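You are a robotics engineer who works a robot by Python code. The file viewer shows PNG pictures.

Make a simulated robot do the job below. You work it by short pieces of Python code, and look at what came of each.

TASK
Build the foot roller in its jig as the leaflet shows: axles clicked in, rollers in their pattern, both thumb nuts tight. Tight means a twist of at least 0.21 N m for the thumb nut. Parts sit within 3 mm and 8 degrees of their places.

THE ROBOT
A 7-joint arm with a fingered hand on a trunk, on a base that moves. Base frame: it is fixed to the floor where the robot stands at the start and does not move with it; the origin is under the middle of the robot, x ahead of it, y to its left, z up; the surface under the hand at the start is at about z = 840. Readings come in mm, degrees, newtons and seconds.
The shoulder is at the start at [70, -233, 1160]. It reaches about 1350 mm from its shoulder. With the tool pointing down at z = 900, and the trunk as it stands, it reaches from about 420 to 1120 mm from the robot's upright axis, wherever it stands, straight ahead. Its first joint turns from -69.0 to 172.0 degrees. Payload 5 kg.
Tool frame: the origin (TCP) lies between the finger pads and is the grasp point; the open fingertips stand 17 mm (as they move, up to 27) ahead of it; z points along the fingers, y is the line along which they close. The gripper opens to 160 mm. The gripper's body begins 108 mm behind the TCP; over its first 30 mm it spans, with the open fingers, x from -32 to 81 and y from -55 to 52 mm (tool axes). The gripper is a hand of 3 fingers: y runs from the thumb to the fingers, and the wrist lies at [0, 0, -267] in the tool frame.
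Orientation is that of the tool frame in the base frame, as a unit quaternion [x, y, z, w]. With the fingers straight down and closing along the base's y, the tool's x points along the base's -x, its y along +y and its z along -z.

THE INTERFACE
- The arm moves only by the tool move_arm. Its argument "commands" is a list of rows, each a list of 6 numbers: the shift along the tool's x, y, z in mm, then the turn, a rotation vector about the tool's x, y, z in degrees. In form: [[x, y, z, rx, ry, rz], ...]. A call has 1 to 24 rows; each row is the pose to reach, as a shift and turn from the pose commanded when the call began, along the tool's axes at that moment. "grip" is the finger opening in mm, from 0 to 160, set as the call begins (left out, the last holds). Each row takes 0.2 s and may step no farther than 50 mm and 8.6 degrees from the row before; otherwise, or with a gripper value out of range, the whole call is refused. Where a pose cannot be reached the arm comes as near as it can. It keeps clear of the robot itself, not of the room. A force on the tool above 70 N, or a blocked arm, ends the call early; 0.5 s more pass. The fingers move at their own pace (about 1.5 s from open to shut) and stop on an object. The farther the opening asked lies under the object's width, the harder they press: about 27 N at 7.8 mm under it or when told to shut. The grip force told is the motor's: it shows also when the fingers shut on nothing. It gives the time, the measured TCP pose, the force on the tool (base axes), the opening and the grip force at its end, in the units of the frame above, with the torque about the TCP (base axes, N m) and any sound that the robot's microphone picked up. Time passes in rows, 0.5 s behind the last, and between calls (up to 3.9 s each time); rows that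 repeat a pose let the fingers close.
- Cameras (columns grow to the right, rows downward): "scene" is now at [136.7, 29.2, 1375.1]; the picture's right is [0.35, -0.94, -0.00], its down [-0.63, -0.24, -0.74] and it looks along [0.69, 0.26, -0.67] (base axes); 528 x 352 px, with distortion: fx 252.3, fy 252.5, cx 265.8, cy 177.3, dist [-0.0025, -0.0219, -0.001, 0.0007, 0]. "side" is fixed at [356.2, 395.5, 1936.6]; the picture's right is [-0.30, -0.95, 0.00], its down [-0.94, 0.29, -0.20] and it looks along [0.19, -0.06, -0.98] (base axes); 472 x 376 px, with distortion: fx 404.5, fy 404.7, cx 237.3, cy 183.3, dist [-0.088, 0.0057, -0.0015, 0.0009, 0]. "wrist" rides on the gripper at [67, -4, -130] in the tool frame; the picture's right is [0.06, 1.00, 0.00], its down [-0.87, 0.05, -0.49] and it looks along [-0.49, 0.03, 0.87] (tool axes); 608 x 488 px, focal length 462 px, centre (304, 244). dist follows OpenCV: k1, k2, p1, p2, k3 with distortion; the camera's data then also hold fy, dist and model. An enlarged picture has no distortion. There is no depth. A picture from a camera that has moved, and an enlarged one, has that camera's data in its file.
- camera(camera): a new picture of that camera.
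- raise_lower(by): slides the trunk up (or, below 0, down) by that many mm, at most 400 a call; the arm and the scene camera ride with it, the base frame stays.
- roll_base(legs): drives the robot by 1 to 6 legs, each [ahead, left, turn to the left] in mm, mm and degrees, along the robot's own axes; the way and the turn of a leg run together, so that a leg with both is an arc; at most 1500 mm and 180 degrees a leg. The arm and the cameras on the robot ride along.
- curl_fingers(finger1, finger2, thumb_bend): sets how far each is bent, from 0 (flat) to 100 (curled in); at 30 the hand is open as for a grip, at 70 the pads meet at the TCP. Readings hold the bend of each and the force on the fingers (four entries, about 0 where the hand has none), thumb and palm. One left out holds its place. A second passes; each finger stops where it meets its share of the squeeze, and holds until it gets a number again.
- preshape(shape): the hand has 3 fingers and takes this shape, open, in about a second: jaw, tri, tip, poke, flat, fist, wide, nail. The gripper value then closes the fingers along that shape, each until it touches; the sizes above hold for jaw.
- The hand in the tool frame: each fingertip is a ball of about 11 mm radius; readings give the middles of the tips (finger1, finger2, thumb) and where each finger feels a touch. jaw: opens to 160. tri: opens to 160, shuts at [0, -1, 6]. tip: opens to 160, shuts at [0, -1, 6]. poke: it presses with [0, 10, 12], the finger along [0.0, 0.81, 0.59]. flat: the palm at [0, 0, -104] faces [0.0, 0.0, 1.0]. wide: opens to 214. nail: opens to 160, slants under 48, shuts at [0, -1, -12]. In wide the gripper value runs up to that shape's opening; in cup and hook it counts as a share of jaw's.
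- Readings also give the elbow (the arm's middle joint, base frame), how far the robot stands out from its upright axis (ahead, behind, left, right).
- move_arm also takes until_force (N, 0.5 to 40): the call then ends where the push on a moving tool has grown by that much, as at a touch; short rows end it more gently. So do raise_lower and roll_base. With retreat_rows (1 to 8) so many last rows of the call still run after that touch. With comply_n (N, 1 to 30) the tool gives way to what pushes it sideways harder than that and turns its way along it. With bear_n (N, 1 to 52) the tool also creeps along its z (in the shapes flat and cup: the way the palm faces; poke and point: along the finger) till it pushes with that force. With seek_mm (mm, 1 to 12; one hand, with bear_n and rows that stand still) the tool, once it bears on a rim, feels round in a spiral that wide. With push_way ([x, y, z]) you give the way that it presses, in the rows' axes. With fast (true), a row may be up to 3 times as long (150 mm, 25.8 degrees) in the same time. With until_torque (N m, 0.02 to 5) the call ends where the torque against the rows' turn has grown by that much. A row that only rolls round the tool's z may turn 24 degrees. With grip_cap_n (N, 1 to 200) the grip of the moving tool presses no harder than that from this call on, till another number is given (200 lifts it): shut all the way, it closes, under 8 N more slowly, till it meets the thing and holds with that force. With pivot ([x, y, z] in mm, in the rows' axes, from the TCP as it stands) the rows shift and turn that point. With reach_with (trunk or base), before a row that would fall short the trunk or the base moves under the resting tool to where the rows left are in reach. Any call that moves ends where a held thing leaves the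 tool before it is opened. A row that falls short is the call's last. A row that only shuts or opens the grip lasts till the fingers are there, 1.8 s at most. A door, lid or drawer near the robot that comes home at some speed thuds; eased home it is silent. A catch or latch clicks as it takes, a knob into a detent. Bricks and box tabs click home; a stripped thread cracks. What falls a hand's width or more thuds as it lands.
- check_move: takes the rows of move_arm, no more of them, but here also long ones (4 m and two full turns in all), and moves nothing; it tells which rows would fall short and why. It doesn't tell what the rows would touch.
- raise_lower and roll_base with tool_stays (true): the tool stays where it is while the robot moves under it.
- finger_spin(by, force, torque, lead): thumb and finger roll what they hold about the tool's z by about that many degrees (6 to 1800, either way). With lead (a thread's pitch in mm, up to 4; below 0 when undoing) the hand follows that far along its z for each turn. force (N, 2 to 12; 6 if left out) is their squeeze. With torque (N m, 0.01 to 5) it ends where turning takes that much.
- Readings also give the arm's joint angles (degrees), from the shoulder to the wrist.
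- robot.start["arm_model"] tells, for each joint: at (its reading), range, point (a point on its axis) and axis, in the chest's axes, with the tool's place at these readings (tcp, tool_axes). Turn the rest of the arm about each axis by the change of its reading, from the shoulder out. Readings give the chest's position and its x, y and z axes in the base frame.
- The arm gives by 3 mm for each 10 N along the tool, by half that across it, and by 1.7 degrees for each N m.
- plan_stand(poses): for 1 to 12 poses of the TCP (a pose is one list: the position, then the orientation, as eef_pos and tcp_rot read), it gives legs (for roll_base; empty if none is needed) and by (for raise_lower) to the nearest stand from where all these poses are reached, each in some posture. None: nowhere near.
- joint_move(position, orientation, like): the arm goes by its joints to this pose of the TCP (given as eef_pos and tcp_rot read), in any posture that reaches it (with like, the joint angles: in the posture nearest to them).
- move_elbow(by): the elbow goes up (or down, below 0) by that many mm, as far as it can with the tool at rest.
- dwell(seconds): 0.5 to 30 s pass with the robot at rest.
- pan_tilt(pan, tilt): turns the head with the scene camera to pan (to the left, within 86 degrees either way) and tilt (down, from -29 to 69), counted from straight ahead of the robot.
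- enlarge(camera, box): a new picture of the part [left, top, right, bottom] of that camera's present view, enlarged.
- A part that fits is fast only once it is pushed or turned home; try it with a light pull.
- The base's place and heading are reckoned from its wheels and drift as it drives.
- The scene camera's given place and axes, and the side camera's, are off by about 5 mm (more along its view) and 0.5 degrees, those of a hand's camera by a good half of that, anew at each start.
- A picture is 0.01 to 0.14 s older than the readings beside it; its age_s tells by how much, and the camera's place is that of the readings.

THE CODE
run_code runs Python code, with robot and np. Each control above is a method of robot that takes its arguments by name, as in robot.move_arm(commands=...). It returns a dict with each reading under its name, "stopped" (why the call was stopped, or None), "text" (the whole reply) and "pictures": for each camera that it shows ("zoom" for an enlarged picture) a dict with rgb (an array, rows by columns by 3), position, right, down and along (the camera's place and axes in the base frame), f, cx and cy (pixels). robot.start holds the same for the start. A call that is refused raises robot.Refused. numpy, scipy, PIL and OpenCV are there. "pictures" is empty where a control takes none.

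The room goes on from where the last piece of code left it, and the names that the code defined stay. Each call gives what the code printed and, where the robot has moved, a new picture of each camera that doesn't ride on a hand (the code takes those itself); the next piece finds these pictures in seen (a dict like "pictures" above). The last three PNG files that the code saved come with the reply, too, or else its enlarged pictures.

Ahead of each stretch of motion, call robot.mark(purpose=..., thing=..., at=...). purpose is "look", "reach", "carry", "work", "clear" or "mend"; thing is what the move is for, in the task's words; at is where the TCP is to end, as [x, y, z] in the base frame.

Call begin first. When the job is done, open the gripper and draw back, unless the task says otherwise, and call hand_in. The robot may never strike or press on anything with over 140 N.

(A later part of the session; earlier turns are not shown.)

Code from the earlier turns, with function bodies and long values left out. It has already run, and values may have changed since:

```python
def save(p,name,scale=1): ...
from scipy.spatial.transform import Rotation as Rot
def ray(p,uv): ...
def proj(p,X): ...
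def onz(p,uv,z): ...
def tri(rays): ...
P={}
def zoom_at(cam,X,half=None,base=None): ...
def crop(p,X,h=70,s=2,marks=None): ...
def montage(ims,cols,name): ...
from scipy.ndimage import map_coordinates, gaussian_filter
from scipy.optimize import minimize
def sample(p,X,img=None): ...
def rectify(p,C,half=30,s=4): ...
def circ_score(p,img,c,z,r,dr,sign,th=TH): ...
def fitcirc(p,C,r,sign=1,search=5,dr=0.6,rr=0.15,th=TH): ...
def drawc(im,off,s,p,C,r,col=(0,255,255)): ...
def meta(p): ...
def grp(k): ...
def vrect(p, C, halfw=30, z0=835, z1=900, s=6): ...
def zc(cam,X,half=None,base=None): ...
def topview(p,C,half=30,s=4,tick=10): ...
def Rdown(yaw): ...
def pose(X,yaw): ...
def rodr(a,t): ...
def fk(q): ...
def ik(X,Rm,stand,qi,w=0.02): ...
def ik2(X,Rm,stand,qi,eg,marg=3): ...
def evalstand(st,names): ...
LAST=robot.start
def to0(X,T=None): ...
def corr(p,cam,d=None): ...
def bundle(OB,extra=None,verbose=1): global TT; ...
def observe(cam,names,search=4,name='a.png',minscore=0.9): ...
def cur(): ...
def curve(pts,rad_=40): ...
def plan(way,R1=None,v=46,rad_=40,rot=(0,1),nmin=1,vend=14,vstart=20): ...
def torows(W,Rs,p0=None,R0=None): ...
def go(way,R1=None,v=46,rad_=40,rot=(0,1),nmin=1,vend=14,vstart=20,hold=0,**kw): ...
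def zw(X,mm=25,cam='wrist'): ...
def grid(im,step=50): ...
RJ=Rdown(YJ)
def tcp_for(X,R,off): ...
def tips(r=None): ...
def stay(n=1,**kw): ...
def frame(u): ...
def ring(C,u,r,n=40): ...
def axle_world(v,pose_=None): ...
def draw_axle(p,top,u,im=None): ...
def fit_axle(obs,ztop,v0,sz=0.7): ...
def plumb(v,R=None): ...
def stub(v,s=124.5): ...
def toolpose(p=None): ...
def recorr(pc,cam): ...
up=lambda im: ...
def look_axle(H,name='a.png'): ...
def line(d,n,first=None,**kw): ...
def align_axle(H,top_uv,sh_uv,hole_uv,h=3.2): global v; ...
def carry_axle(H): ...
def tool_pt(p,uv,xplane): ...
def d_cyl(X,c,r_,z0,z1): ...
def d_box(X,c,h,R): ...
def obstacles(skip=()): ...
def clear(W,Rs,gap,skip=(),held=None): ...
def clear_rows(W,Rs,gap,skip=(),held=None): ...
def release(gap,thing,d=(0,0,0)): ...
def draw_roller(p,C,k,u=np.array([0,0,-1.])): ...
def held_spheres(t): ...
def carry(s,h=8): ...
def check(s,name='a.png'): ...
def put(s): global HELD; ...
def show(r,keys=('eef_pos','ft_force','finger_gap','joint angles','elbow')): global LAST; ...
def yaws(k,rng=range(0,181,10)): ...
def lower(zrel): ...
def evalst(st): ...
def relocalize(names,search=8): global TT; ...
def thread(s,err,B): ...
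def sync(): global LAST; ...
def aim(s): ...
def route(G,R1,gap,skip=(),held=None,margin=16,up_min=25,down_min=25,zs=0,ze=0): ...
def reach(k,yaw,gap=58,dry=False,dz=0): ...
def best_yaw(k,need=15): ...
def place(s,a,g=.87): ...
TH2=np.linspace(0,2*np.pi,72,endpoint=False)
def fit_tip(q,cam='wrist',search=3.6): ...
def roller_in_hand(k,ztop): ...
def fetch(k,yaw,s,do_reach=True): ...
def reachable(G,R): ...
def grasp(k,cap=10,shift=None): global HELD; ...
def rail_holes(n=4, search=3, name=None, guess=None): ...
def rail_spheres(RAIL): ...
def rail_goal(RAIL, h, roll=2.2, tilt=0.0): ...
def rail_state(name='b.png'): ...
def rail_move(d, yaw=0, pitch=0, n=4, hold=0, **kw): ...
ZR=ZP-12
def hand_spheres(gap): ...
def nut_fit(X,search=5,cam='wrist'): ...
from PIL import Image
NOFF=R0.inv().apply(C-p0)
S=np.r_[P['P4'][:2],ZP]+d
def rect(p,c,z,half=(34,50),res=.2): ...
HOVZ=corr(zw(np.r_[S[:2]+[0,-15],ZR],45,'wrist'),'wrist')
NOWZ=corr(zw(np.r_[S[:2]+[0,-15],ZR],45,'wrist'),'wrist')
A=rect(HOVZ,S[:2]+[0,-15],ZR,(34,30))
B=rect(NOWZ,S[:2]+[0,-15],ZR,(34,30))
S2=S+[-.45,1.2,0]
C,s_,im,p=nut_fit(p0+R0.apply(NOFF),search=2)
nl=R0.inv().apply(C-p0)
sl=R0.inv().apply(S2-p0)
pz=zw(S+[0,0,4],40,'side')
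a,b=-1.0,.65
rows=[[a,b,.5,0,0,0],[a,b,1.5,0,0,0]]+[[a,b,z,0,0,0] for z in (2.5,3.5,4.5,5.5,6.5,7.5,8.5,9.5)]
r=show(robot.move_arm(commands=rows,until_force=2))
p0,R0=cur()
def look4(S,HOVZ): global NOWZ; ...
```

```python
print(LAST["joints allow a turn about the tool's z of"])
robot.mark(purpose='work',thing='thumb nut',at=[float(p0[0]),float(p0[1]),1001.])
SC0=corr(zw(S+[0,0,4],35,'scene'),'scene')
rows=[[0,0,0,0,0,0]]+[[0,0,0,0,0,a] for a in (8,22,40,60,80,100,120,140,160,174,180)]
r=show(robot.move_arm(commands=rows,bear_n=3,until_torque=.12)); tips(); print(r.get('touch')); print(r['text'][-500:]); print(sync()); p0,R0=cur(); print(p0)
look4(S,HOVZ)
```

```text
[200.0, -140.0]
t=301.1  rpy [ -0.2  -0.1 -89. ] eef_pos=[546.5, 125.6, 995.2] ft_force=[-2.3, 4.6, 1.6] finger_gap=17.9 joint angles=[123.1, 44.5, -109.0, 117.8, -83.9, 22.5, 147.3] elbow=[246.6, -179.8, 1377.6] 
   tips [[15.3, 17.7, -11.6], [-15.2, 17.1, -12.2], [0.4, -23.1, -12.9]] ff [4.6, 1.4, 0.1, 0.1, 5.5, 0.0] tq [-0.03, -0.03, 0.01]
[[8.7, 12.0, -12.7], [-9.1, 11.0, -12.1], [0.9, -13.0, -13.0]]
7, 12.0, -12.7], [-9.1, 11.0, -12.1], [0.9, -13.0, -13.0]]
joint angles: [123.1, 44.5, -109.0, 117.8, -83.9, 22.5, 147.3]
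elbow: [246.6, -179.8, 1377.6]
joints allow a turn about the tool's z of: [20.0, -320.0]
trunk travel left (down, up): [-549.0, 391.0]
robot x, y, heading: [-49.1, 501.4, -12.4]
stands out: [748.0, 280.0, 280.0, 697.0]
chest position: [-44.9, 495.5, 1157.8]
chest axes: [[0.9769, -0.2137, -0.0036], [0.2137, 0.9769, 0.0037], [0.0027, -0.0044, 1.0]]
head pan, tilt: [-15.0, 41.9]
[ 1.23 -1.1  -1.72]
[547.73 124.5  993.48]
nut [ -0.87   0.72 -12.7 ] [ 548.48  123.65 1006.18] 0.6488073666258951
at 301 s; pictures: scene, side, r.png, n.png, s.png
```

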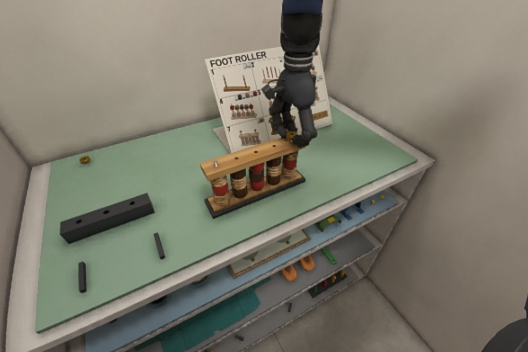

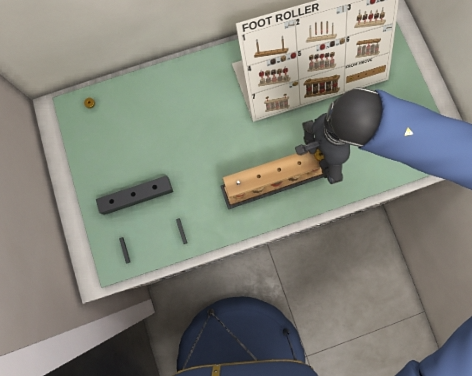

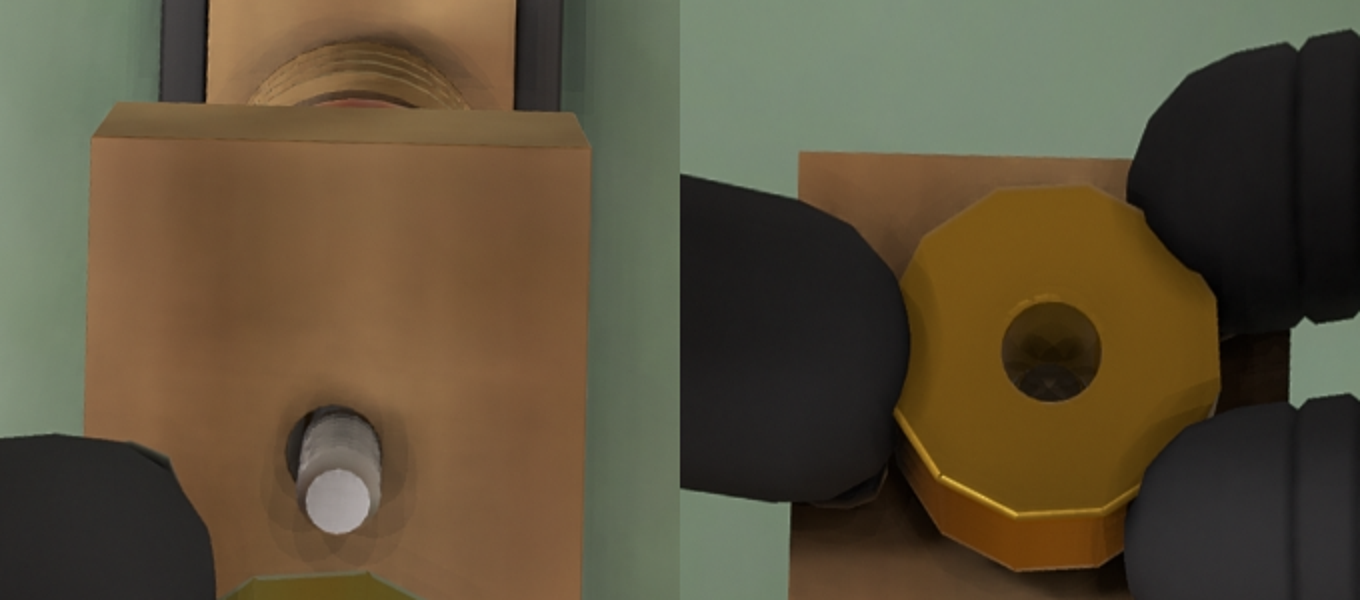

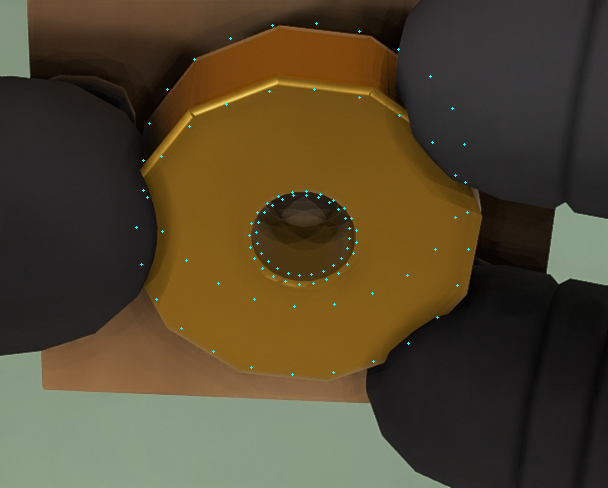

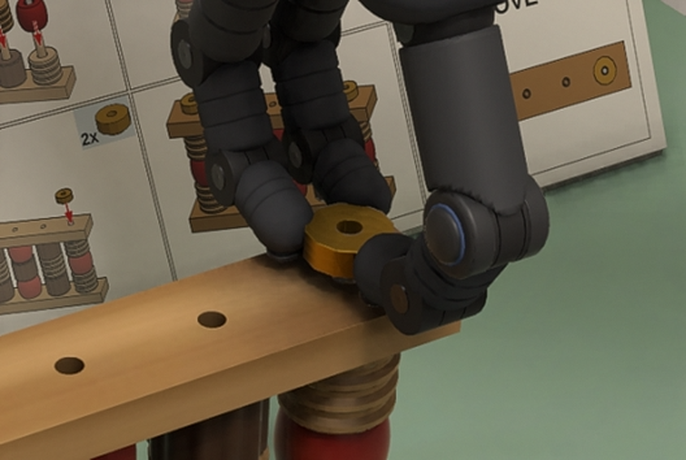

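```python
def nut_scene(X,name='s.png'):
    p=corr(zw(X,25,'scene'),'scene'); g=gaussian_filter(p['rgb'].astype(float),(1,1,0))
    img=np.log(g+12); e=np.c_[np.cos(TH2),np.sin(TH2),0*TH2]
    def sc_(c):
        Cc=np.r_[c,X[2]]; return np.mean(np.sqrt(np.clip((sample(p,Cc+e*5.1,img)-sample(p,Cc+e*3.7,img))[:,0],0,1.)))
    gg=np.arange(-9,9.01,.5); best=max((sc_(X[:2]+[a,b]),a,b) for a in gg for b in gg); x0=X[:2]+best[1:]
    o_=minimize(lambda c:-sc_(c),x0,method='Nelder-Mead',options=dict(initial_simplex=np.vstack([x0,x0+np.eye(2)*.3]),xatol=.02))
    C=np.r_[o_.x,X[2]]; o=np.array(p['position']); d=C-o; t=np.dot(X[:2]-o[:2],d[:2])/np.dot(d[:2],d[:2]); Q=o+t*d
    im=p['rgb'].astype(np.uint8).copy(); drawc(im,(0,0),1,p,C,4.4); Image.fromarray(im).resize((int(im.shape[1]*1.5),int(im.shape[0]*1.5))).save(name)
    return Q,-o_.fun
XN=np.r_[P['P4'][:2],1006.]
print(nut_scene(XN))
r=show(robot.move_arm(commands=[list(np.r_[R0.inv().apply([-.5,1.1,0]),0,0,0])])); tips()
r=show(robot.finger_spin(by=360,force=6,torque=.15,lead=1.25)); tips(); print(r['text'])
print(nut_scene(XN))
r=robot.camera(camera='wrist'); save(r['pictures']['wrist'],'w.png',1.5)
```

```text
(array([ 545.34,  124.76, 1008.81]), np.float64(0.6776344381687895))
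t=301.8  rpy [ -0.2  -0.1 -88.9] eef_pos=[546.1, 125.9, 995.1] ft_force=[-0.8, 1.4, 2.6] finger_gap=17.9 joint angles=[124.4, 44.2, -110.8, 118.0, -82.5, 22.9, 147.5] elbow=[244.2, -176.5, 1388.4] 
   tips [[15.3, 17.7, -11.6], [-15.2, 17.1, -12.2], [0.4, -23.1, -12.9]] ff [3.7, 2.5, 0.1, 0.0, 4.2, 0.1] tq [0.0, 0.01, 0.02]
t=328.0  rpy [  0.2  -0.  -88.9] eef_pos=[546.4, 127.3, 994.2] ft_force=[0.3, 0.7, 0.9] finger_gap=26.8 joint angles=[123.1, 44.6, -108.9, 118.1, -83.7, 22.3, 147.5] elbow=[249.2, -180.7, 1382.5] {'mean force': [0.91, -0.39, -0.36], 'fingers rolled': 360.0, 'strokes': 3}
   tips [[15.2, 23.8, -11.7], [-15.5, 24.1, -10.9], [0.0, -25.8, -13.7]] ff [0.0, 0.0, 0.1, 0.0, 0.1, 0.0] tq [-0.02, -0.01, -0.01]
t: 328.0
eef_pos: [546.4, 127.3, 994.2]
tcp_rot: [0.7, 0.714, 0.001, 0.001]
ft_force: [0.3, 0.7, 0.9]
mean force: [0.91, -0.39, -0.36]
wrist_torque: [-0.02, -0.01, -0.01]
finger_gap: 26.8
grasp_force: 0.1
shape: nail
bend: [69.0, 69.0, 53.0]
finger forces: [0.0, 0.0, 0.1, 0.0, 0.1, 0.0]
fingertips: [[15.2, 23.8, -11.7], [-15.5, 24.1, -10.9], [0.0, -25.8, -13.7]]
joint angles: [123.1, 44.6, -108.9, 118.1, -83.7, 22.3, 147.5]
elbow: [249.2, -180.7, 1382.5]
trunk travel left (down, up): [-549.0, 391.0]
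robot x, y, heading: [-49.1, 501.4, -12.4]
stands out: [751.0, 280.0, 280.0, 698.0]
chest position: [-44.2, 495.4, 1157.2]
chest axes: [[0.9769, -0.2137, -0.004], [0.2137, 0.9769, 0.0042], [0.003, -0.0049, 1.0]]
head pan, tilt: [-15.0, 41.9]
fingers rolled: 360.0
strokes: 3
(array([ 545.26,  124.63, 1007.19]), np.float64(0.7291851550853713))
at 328 s; pictures: scene, side, s.png, w.png
```

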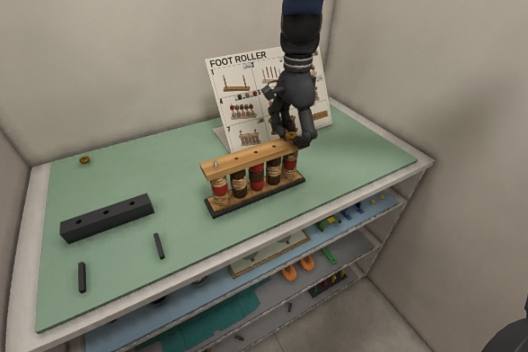

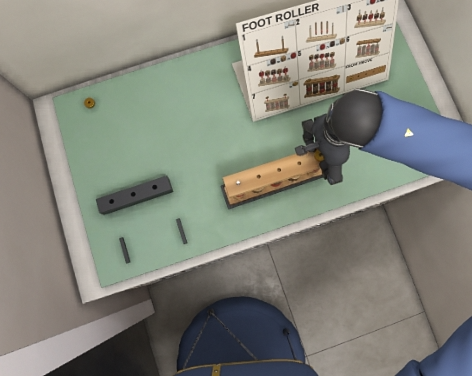

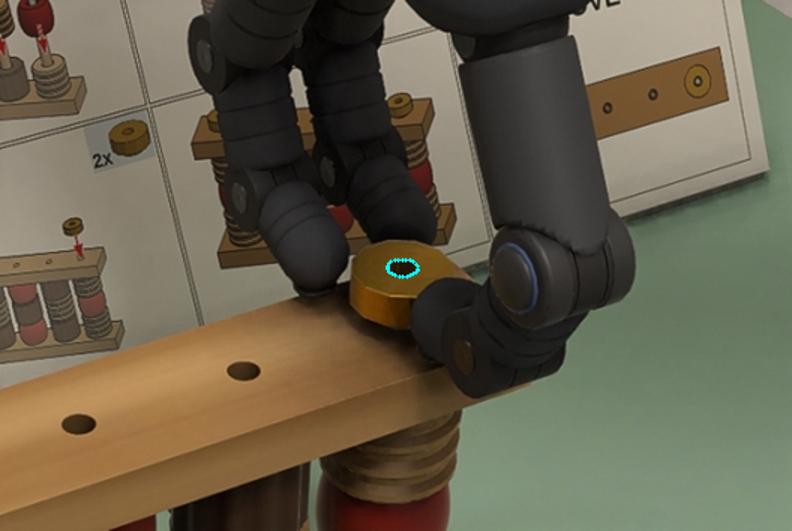

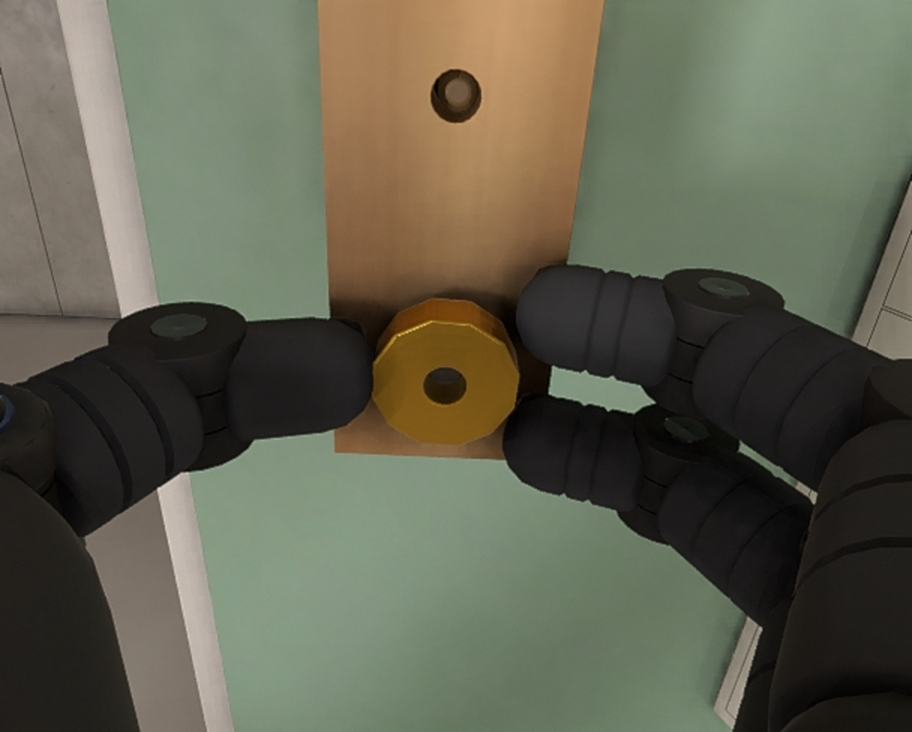

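```python
r=show(robot.finger_spin(by=720,force=6,torque=.15,lead=1.3)); tips(); print(r['text'][-200:])
print(nut_scene(XN))
print(sync()); p0,R0=cur(); C,s_,im,p=nut_fit(p0+R0.apply(NOFF),search=3); print('nut',R0.inv().apply(C-p0),C,s_); Image.fromarray(im).save('n.png')
r=robot.camera(camera='wrist'); save(r['pictures']['wrist'],'w.png',1.5)
```

```text
t=376.0  rpy [  0.4   0.2 -89. ] eef_pos=[546.3, 125.5, 991.9] ft_force=[0.1, -0.2, 0.4] finger_gap=25.4 joint angles=[122.6, 44.9, -108.4, 118.3, -83.7, 21.7, 147.7] elbow=[245.6, -182.2, 1373.4] {'mean force': [-0.17, 0.04, -0.25], 'fingers rolled': 720.0, 'strokes': 5}
   tips [[15.0, 23.9, -11.1], [-14.5, 22.9, -10.5], [0.0, -25.8, -13.7]] ff [0.1, 0.0, 0.0, 0.1, 0.2, 0.0] tq [-0.03, -0.03, 0.0]
0, 700.0]
chest position: [-44.2, 495.4, 1156.9]
chest axes: [[0.9769, -0.2137, -0.004], [0.2137, 0.9769, 0.0042], [0.003, -0.0049, 1.0]]
head pan, tilt: [-15.0, 41.9]
fingers rolled: 720.0
strokes: 5
(array([ 545.16,  124.49, 1004.72]), np.float64(0.7022188663648544))
[-0.82  0.08 -0.4 ]
nut [ -1.03   0.26 -12.7 ] [ 545.67  124.54 1004.2 ] 0.6386583528139227
at 376 s; pictures: scene, side, s.png, n.png, w.png
```

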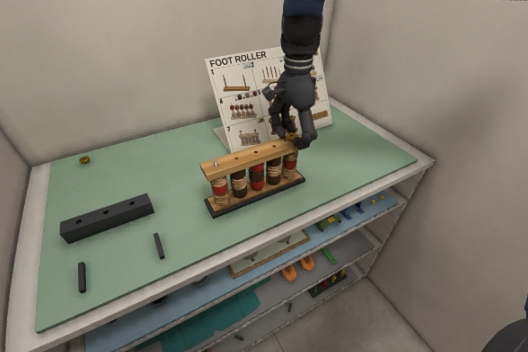

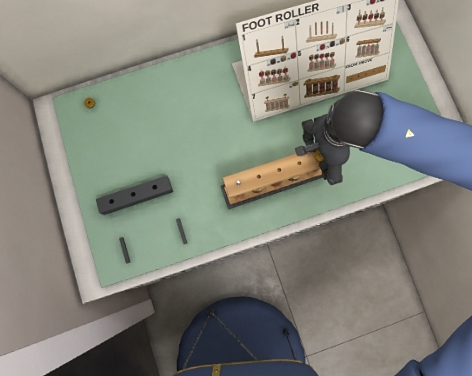

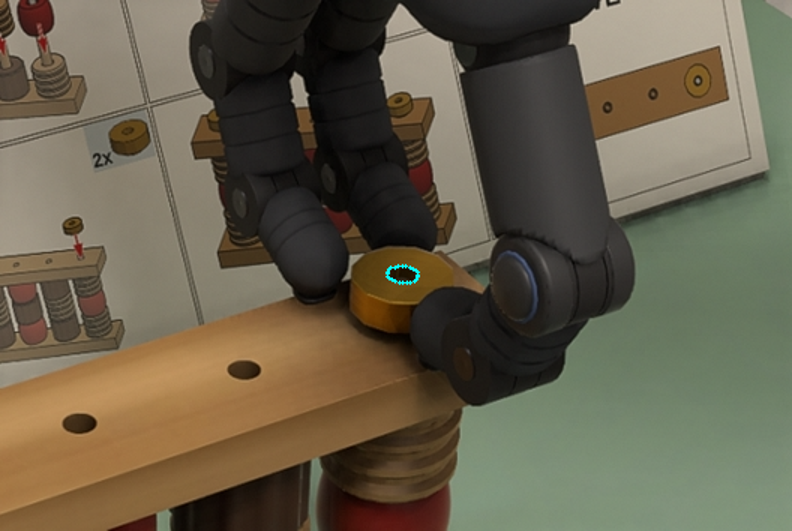

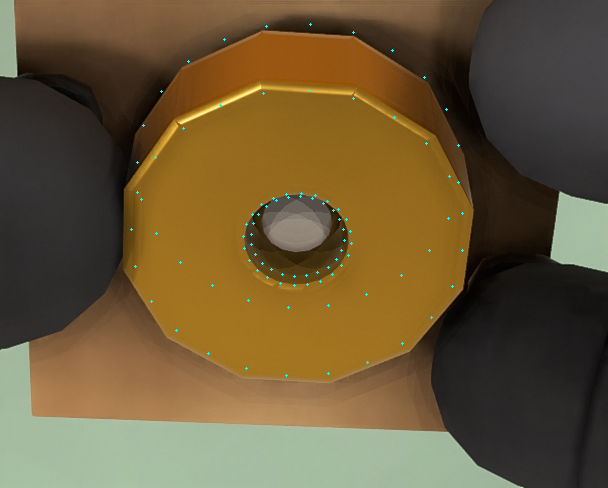

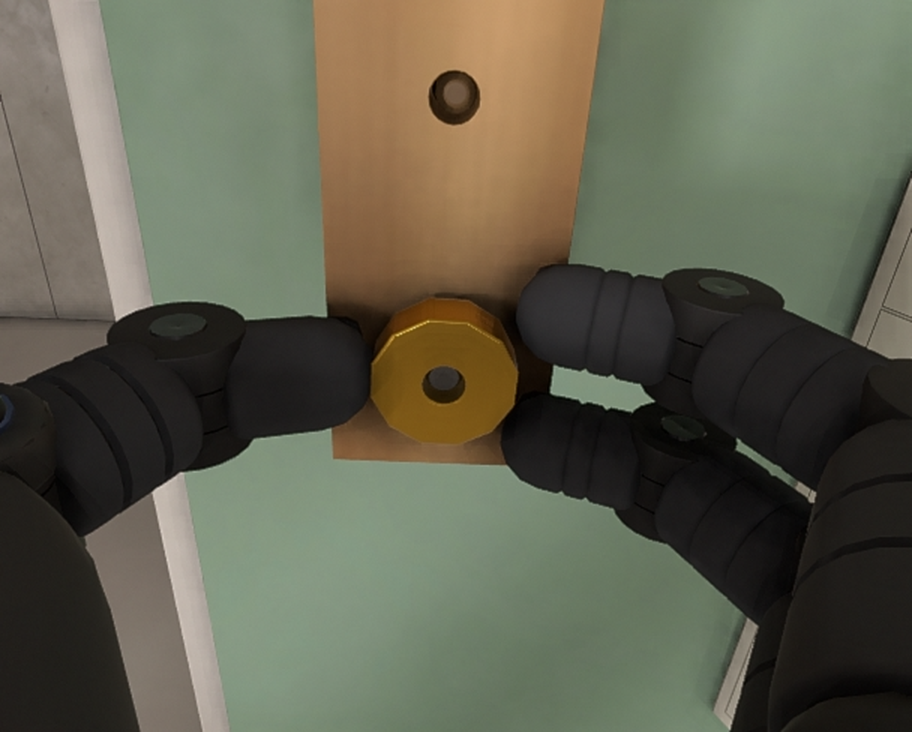

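```python
r=show(robot.finger_spin(by=1080,force=6,torque=.12,lead=0.6)); tips(); print(r['text'][-260:])
print(nut_scene(XN))
print(sync()); p0,R0=cur(); C,s_,im,p=nut_fit(p0+R0.apply(NOFF),search=3); print('nut',R0.inv().apply(C-p0),C,s_); Image.fromarray(im).save('n.png')
r=robot.camera(camera='wrist'); save(r['pictures']['wrist'],'w.png',1.5)
```

```text
t=419.4 STOP the twist at the wrist rose to the torque asked for rpy [ -0.5   0.2 108.8] eef_pos=[546.1, 126.7, 992.4] ft_force=[1.1, 0.1, -0.7] finger_gap=27.1 joint angles=[121.4, 45.0, -106.9, 118.3, -84.9, 21.3, -50.2] elbow=[250.3, -186.6, 1372.9] {'mean force': [-0.09, -0.13, 0.39], 'fingers rolled': 401.0, 'strokes': 5}
   tips [[15.3, 24.2, -12.2], [-14.8, 23.7, -11.5], [0.0, -25.8, -13.7]] ff [0.0, 0.0, 0.0, 0.0, 0.1, 0.0] tq [0.01, -0.02, -0.01]
700.0]
chest position: [-44.3, 493.9, 1159.3]
chest axes: [[0.9769, -0.2137, -0.0041], [0.2137, 0.9769, 0.0042], [0.0031, -0.0049, 1.0]]
head pan, tilt: [-15.0, 41.9]
fingers rolled: 401.0
strokes: 5
stopped: the twist at the wrist rose to the torque asked for
(array([ 545.69,  125.26, 1003.12]), np.float64(0.6410417505344405))
[-1.58 -1.62  0.42]
nut [ -0.58   0.19 -12.69] [ 544.06  125.59 1005.5 ] 0.6916953315402864
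at 419 s; pictures: scene, side, s.png, n.png, w.png
```

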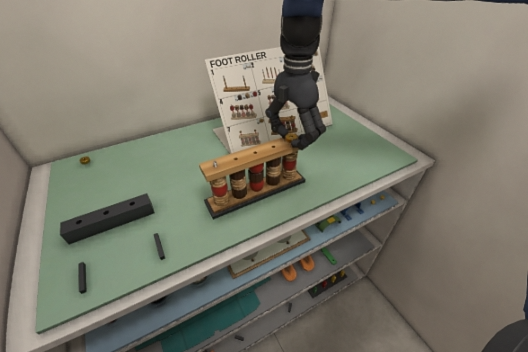

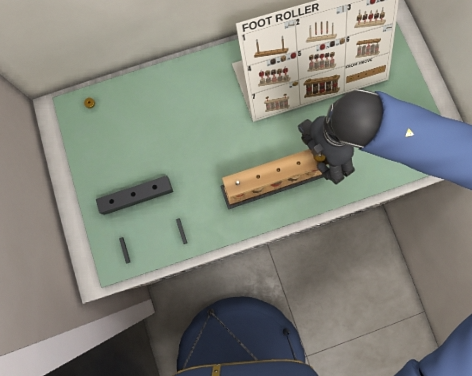

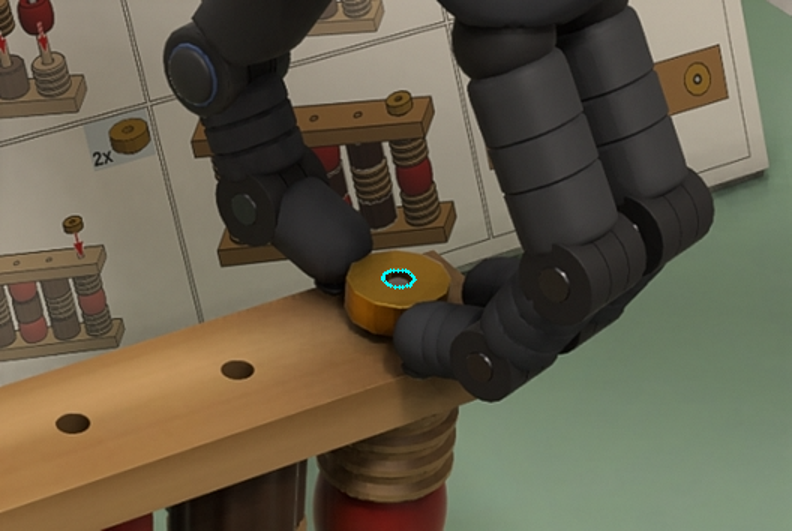

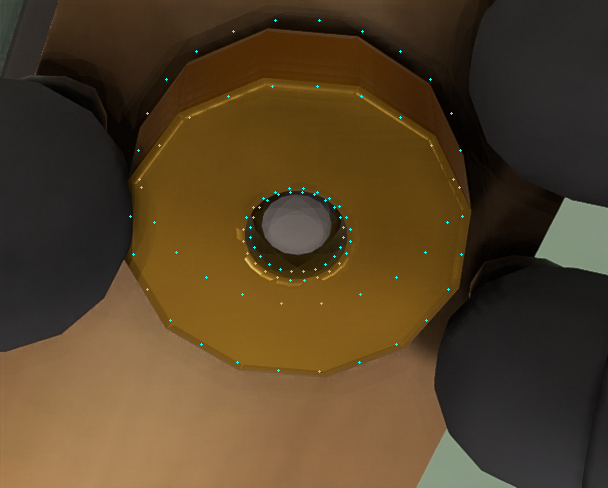

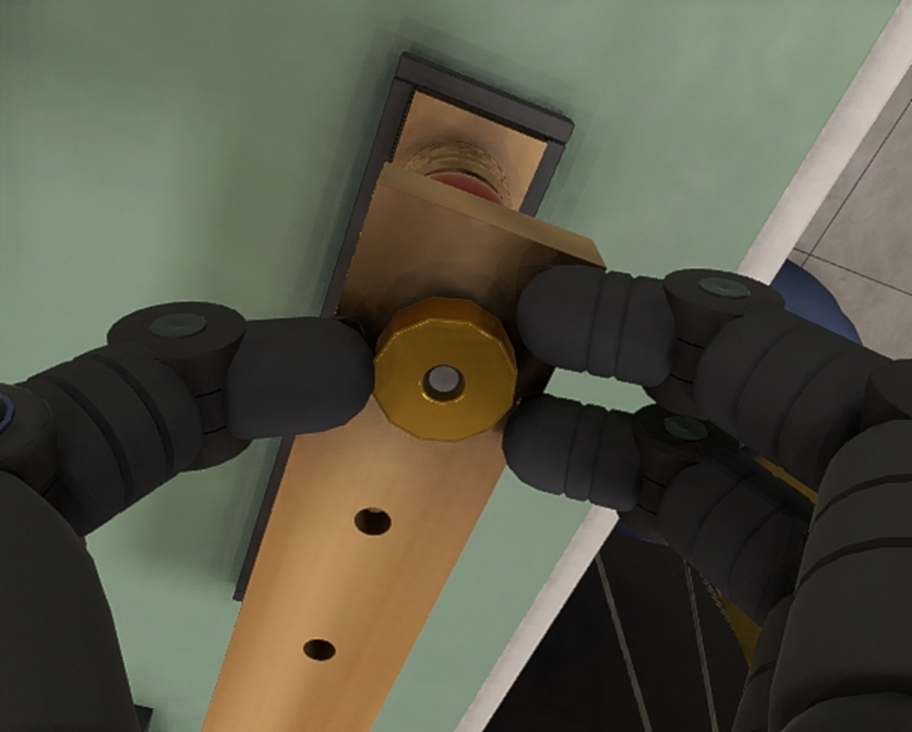

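```python
r=show(robot.move_arm(commands=[[0,0,1.2,0,0,0]]*5,grip=0,grip_cap_n=16)); tips(); print(r['grasp_force'],r.get('touch'))
print(nut_scene(XN))
r=robot.camera(camera='wrist'); save(r['pictures']['wrist'],'w.png',1.5)
```

```text
t=420.9  rpy [ -0.5   0.2 108.8] eef_pos=[545.7, 126.8, 991.9] ft_force=[0.5, 1.5, 0.2] finger_gap=18.2 joint angles=[122.6, 44.8, -108.4, 118.4, -83.8, 21.7, -50.1] elbow=[241.5, -181.5, 1377.9] {'mean force': [0.94, 0.37, -0.32]}
   tips [[15.3, 17.4, -13.3], [-14.8, 18.3, -12.0], [-0.1, -23.5, -13.8]] ff [3.1, 4.3, 0.0, 0.0, 9.7, 0.1] tq [-0.03, 0.0, 0.06]
12.7 [[8.9, 12.2, -13.1], [-9.8, 10.9, -11.6], [0.0, -12.8, -13.3]]
(array([ 545.26,  124.64, 1002.67]), np.float64(0.604823655790853))
at 421 s; pictures: scene, side, s.png, w.png
```

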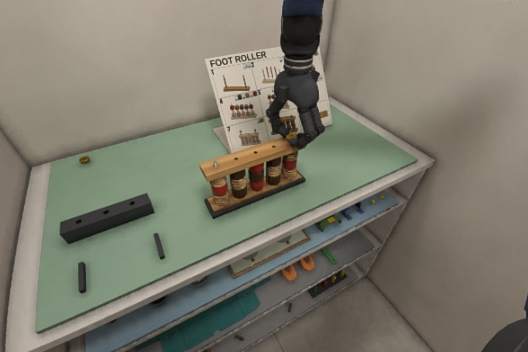

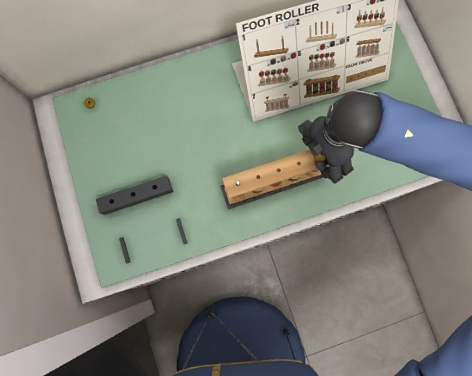

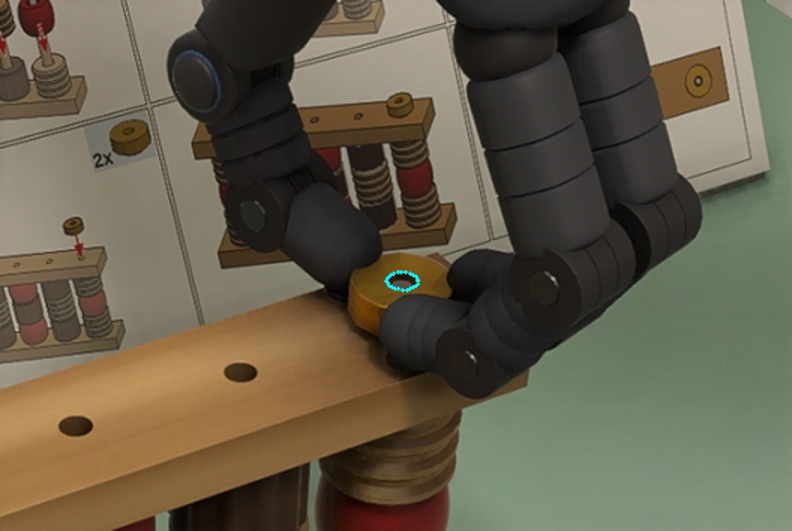

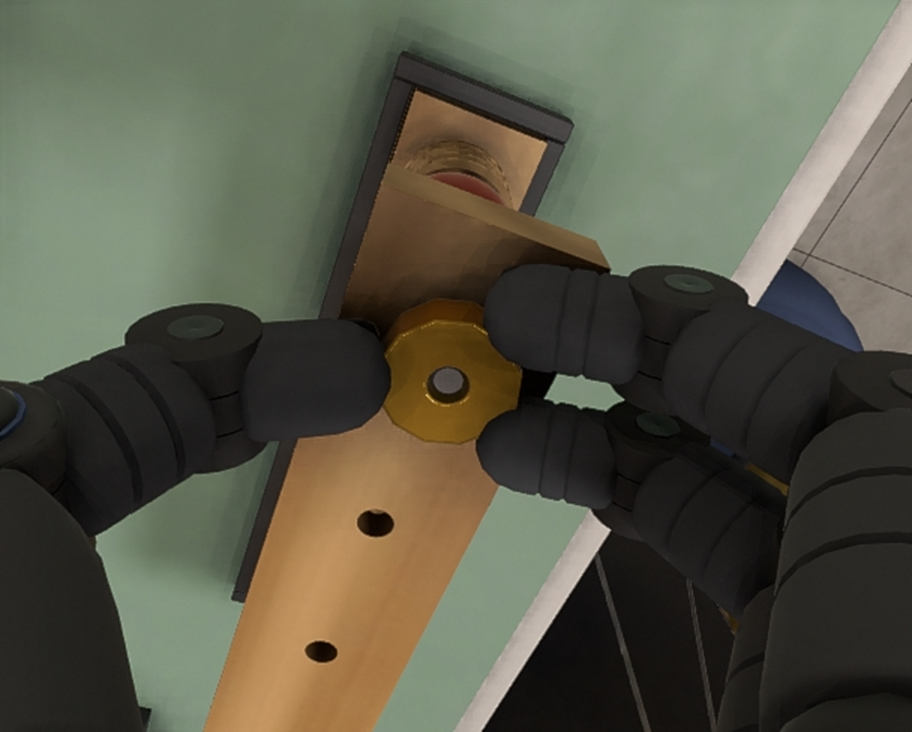

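```python
def phase():
    p0,R0=cur(); C,s_,im,p=nut_fit(p0+R0.apply([-1.4,.5,-11]),search=3)
    g=np.log(gaussian_filter(p['rgb'].astype(float),(.8,.8,0))+12); best=[]
    for ph in np.arange(0,30,.5):
        t=np.radians(np.arange(0,360,2.)); t=t[(np.abs(np.cos(t))>.8)]
        for R_ in (14.6,14.9,15.2,15.5):
            a=(np.degrees(t)-ph)%30-15; rr=R_*np.cos(np.radians(15))/np.cos(np.radians(a)); e=R0.apply(np.c_[np.cos(t),np.sin(t),0*t]); e[:,2]=0
            best.append((np.mean(np.sqrt(np.minimum(np.linalg.norm(sample(p,C+e*(rr+.15)[:,None],g)-sample(p,C+e*(rr-.15)[:,None],g),axis=1),.6))),ph,R_))
    return max(best),p
sync(); b,pA=phase(); print(b)
r=show(robot.move_arm(commands=[[0,0,0,0,0,3*i] for i in range(1,25)],until_torque=.27)); tips(); print(r['grasp_force'],r.get('touch'))
sync(); b,pB=phase(); print(b)
Image.fromarray(np.hstack([pA['rgb'],pB['rgb']]).astype(np.uint8)).save('n.png')
print(nut_scene(XN))
```

```text
(np.float64(0.576826858687333), np.float64(21.5), 14.9)
t=423.7 STOP stopped in row 6: the torque grew by the amount asked; the commanded pose is now the measured one rpy [-0.2  0.3 93.6] eef_pos=[546.1, 126.7, 992.1] ft_force=[2.0, -1.7, 0.7] finger_gap=16.3 joint angles=[129.6, 42.5, -118.3, 118.8, -76.6, 24.1, -33.8] elbow=[231.7, -165.0, 1423.1] {'stopped in row 6': 'the torque grew by the amount asked; the commanded pose is now the measured one'}
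   tips [[14.2, 17.0, -11.9], [-14.8, 18.3, -12.0], [-0.7, -21.5, -13.4]] ff [11.2, 6.7, 0.0, 0.1, 15.2, 0.0] tq [-0.05, 0.05, 0.31]
16.0 [[9.1, 12.3, -11.9], [-11.1, 10.7, -11.6], [2.5, -13.6, -12.6]]
(np.float64(0.5684951063336485), np.float64(11.0), 14.9)
(array([ 545.28,  124.67, 1002.72]), np.float64(0.5323799841564076))
at 424 s; pictures: scene, side, n.png, s.png
```

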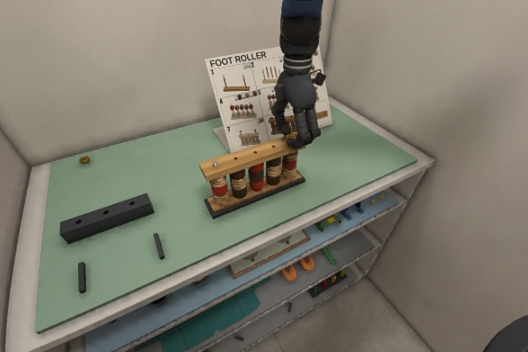

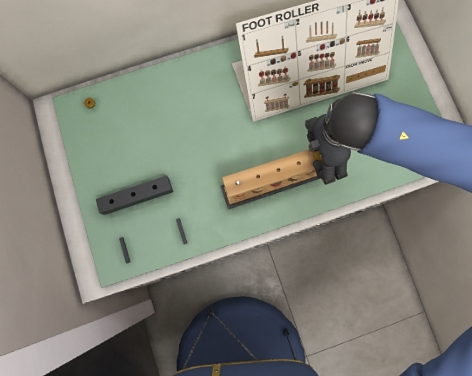

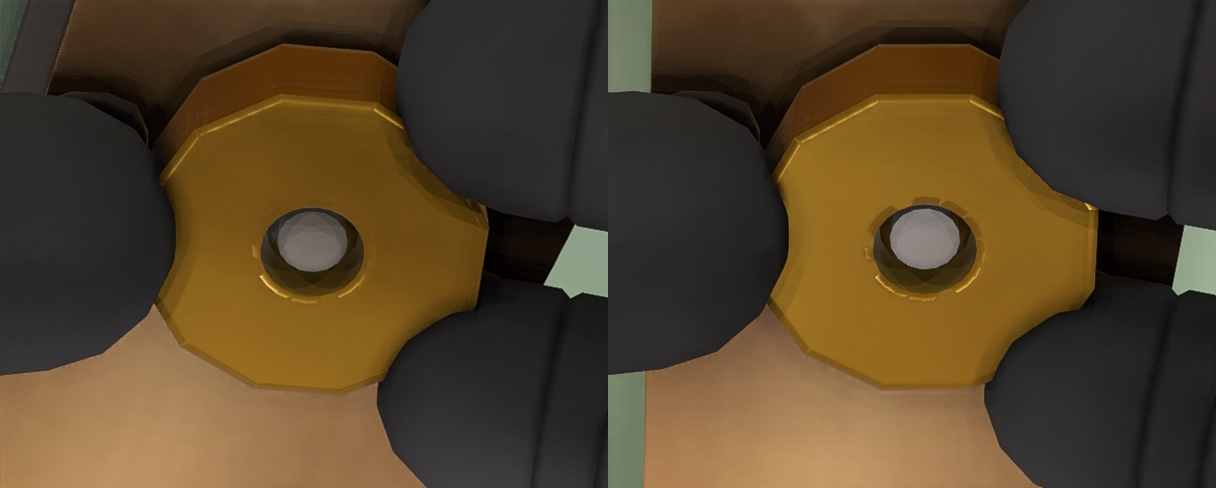

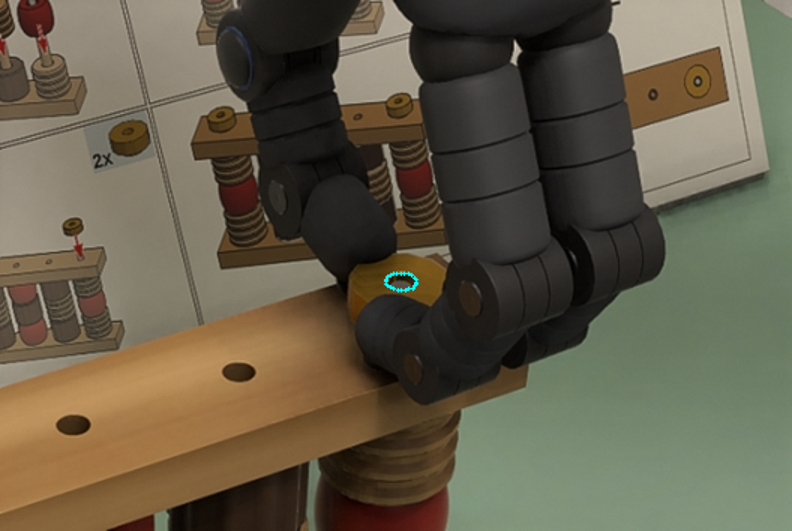

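```python
print(P['N2'])
for yaw in (0,20,-20,45):
    R=Rdown(yaw); 
    print(yaw, robot.plan_stand(poses=[list(np.r_[P['N2'][:2],850,R.as_quat()]),list(np.r_[P['N2'][:2],930,R.as_quat()]),list(np.r_[P['P0'][:2],991,RJ.as_quat()]),list(np.r_[P['P0'][:2],1050,RJ.as_quat()])])['text'][:200])
save(zw(np.r_[P['N2'][:2],860],130,'side'),'d.png',1.4); save(zw(np.r_[P['N2'][:2],860],130,'scene'),'s.png',1.4)
```

```text
[916.56 665.31 864.3 ]
0 legs: [[75.0, 75.0, 0.0], [0.0, 0.0, 15.0]]
by: 0.0
20 legs: [[75.0, 75.0, 0.0], [0.0, 0.0, 15.0]]
by: 0.0
-20 legs: [[75.0, 75.0, 0.0], [0.0, 0.0, 15.0]]
by: 0.0
45 legs: [[75.0, 75.0, 0.0], [0.0, 0.0, 15.0]]
by: 0.0
at 424 s; pictures: scene, side, d.png, s.png
```

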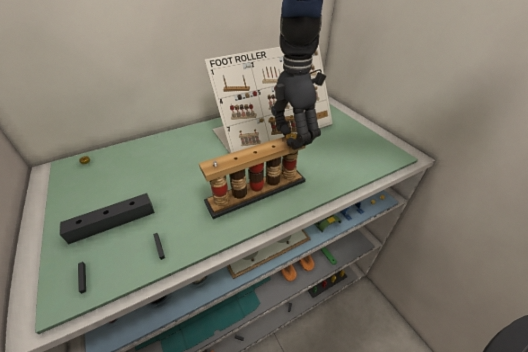

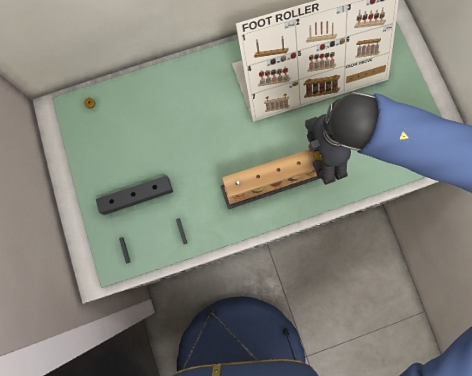

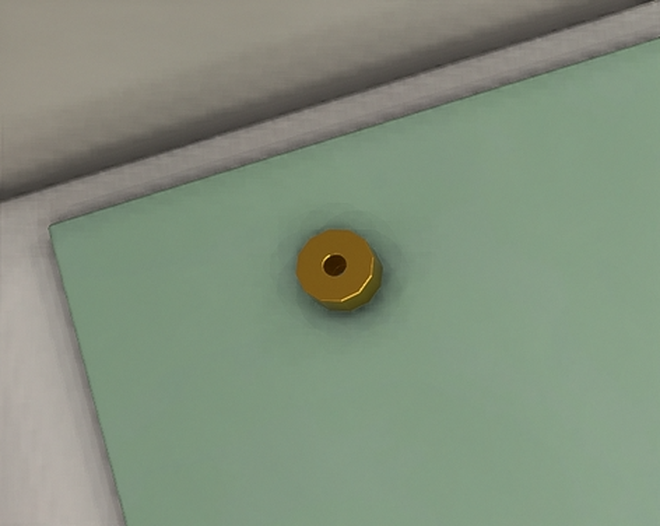

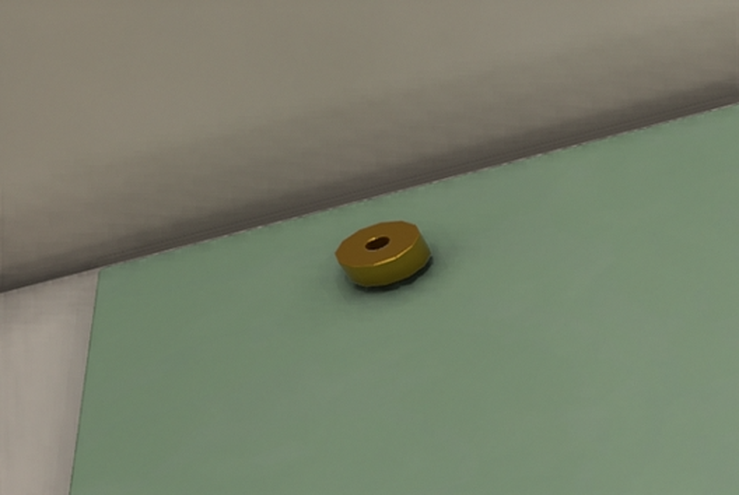

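```python
B0=np.array(LAST['robot x, y, heading'][:2])
def equiv(G,R,dh):
    Q=Rot.from_euler('z',-dh,degrees=True); return np.r_[B0,0]+Q.apply(np.array(G)-np.r_[B0,0]),Q*R
p0,R0=cur()
for dh in (8,12,16,20,25):
    for yaw in (0,30):
        pts=[equiv([800,600,1050],Rdown(yaw),dh),equiv([930,675,920],Rdown(yaw),dh),equiv([930,675,845],Rdown(yaw),dh),equiv([930,675,920],Rdown(yaw),dh),equiv([540,333,1060],RJ,dh),equiv([540,333,990],RJ,dh)]
        t=robot.check_move(commands=torows([p0+[0,0,70]]+[q[0] for q in pts],[R0]+[q[1] for q in pts]))['text']
        print(dh,yaw,t.split('\n')[0][:200])
r=robot.camera(camera='side'); save(r['pictures']['side'],'d.png',2.5)
r=robot.camera(camera='scene'); save(r['pictures']['scene'],'s.png',2.5)
```

```text
8 0 every row is in reach
8 30 every row is in reach
12 0 every row is in reach
12 30 every row is in reach
16 0 every row is in reach
16 30 every row is in reach
20 0 every row is in reach
20 30 every row is in reach
25 0 every row is in reach
25 30 every row is in reach
at 424 s; pictures: scene, side, d.png, s.png
```

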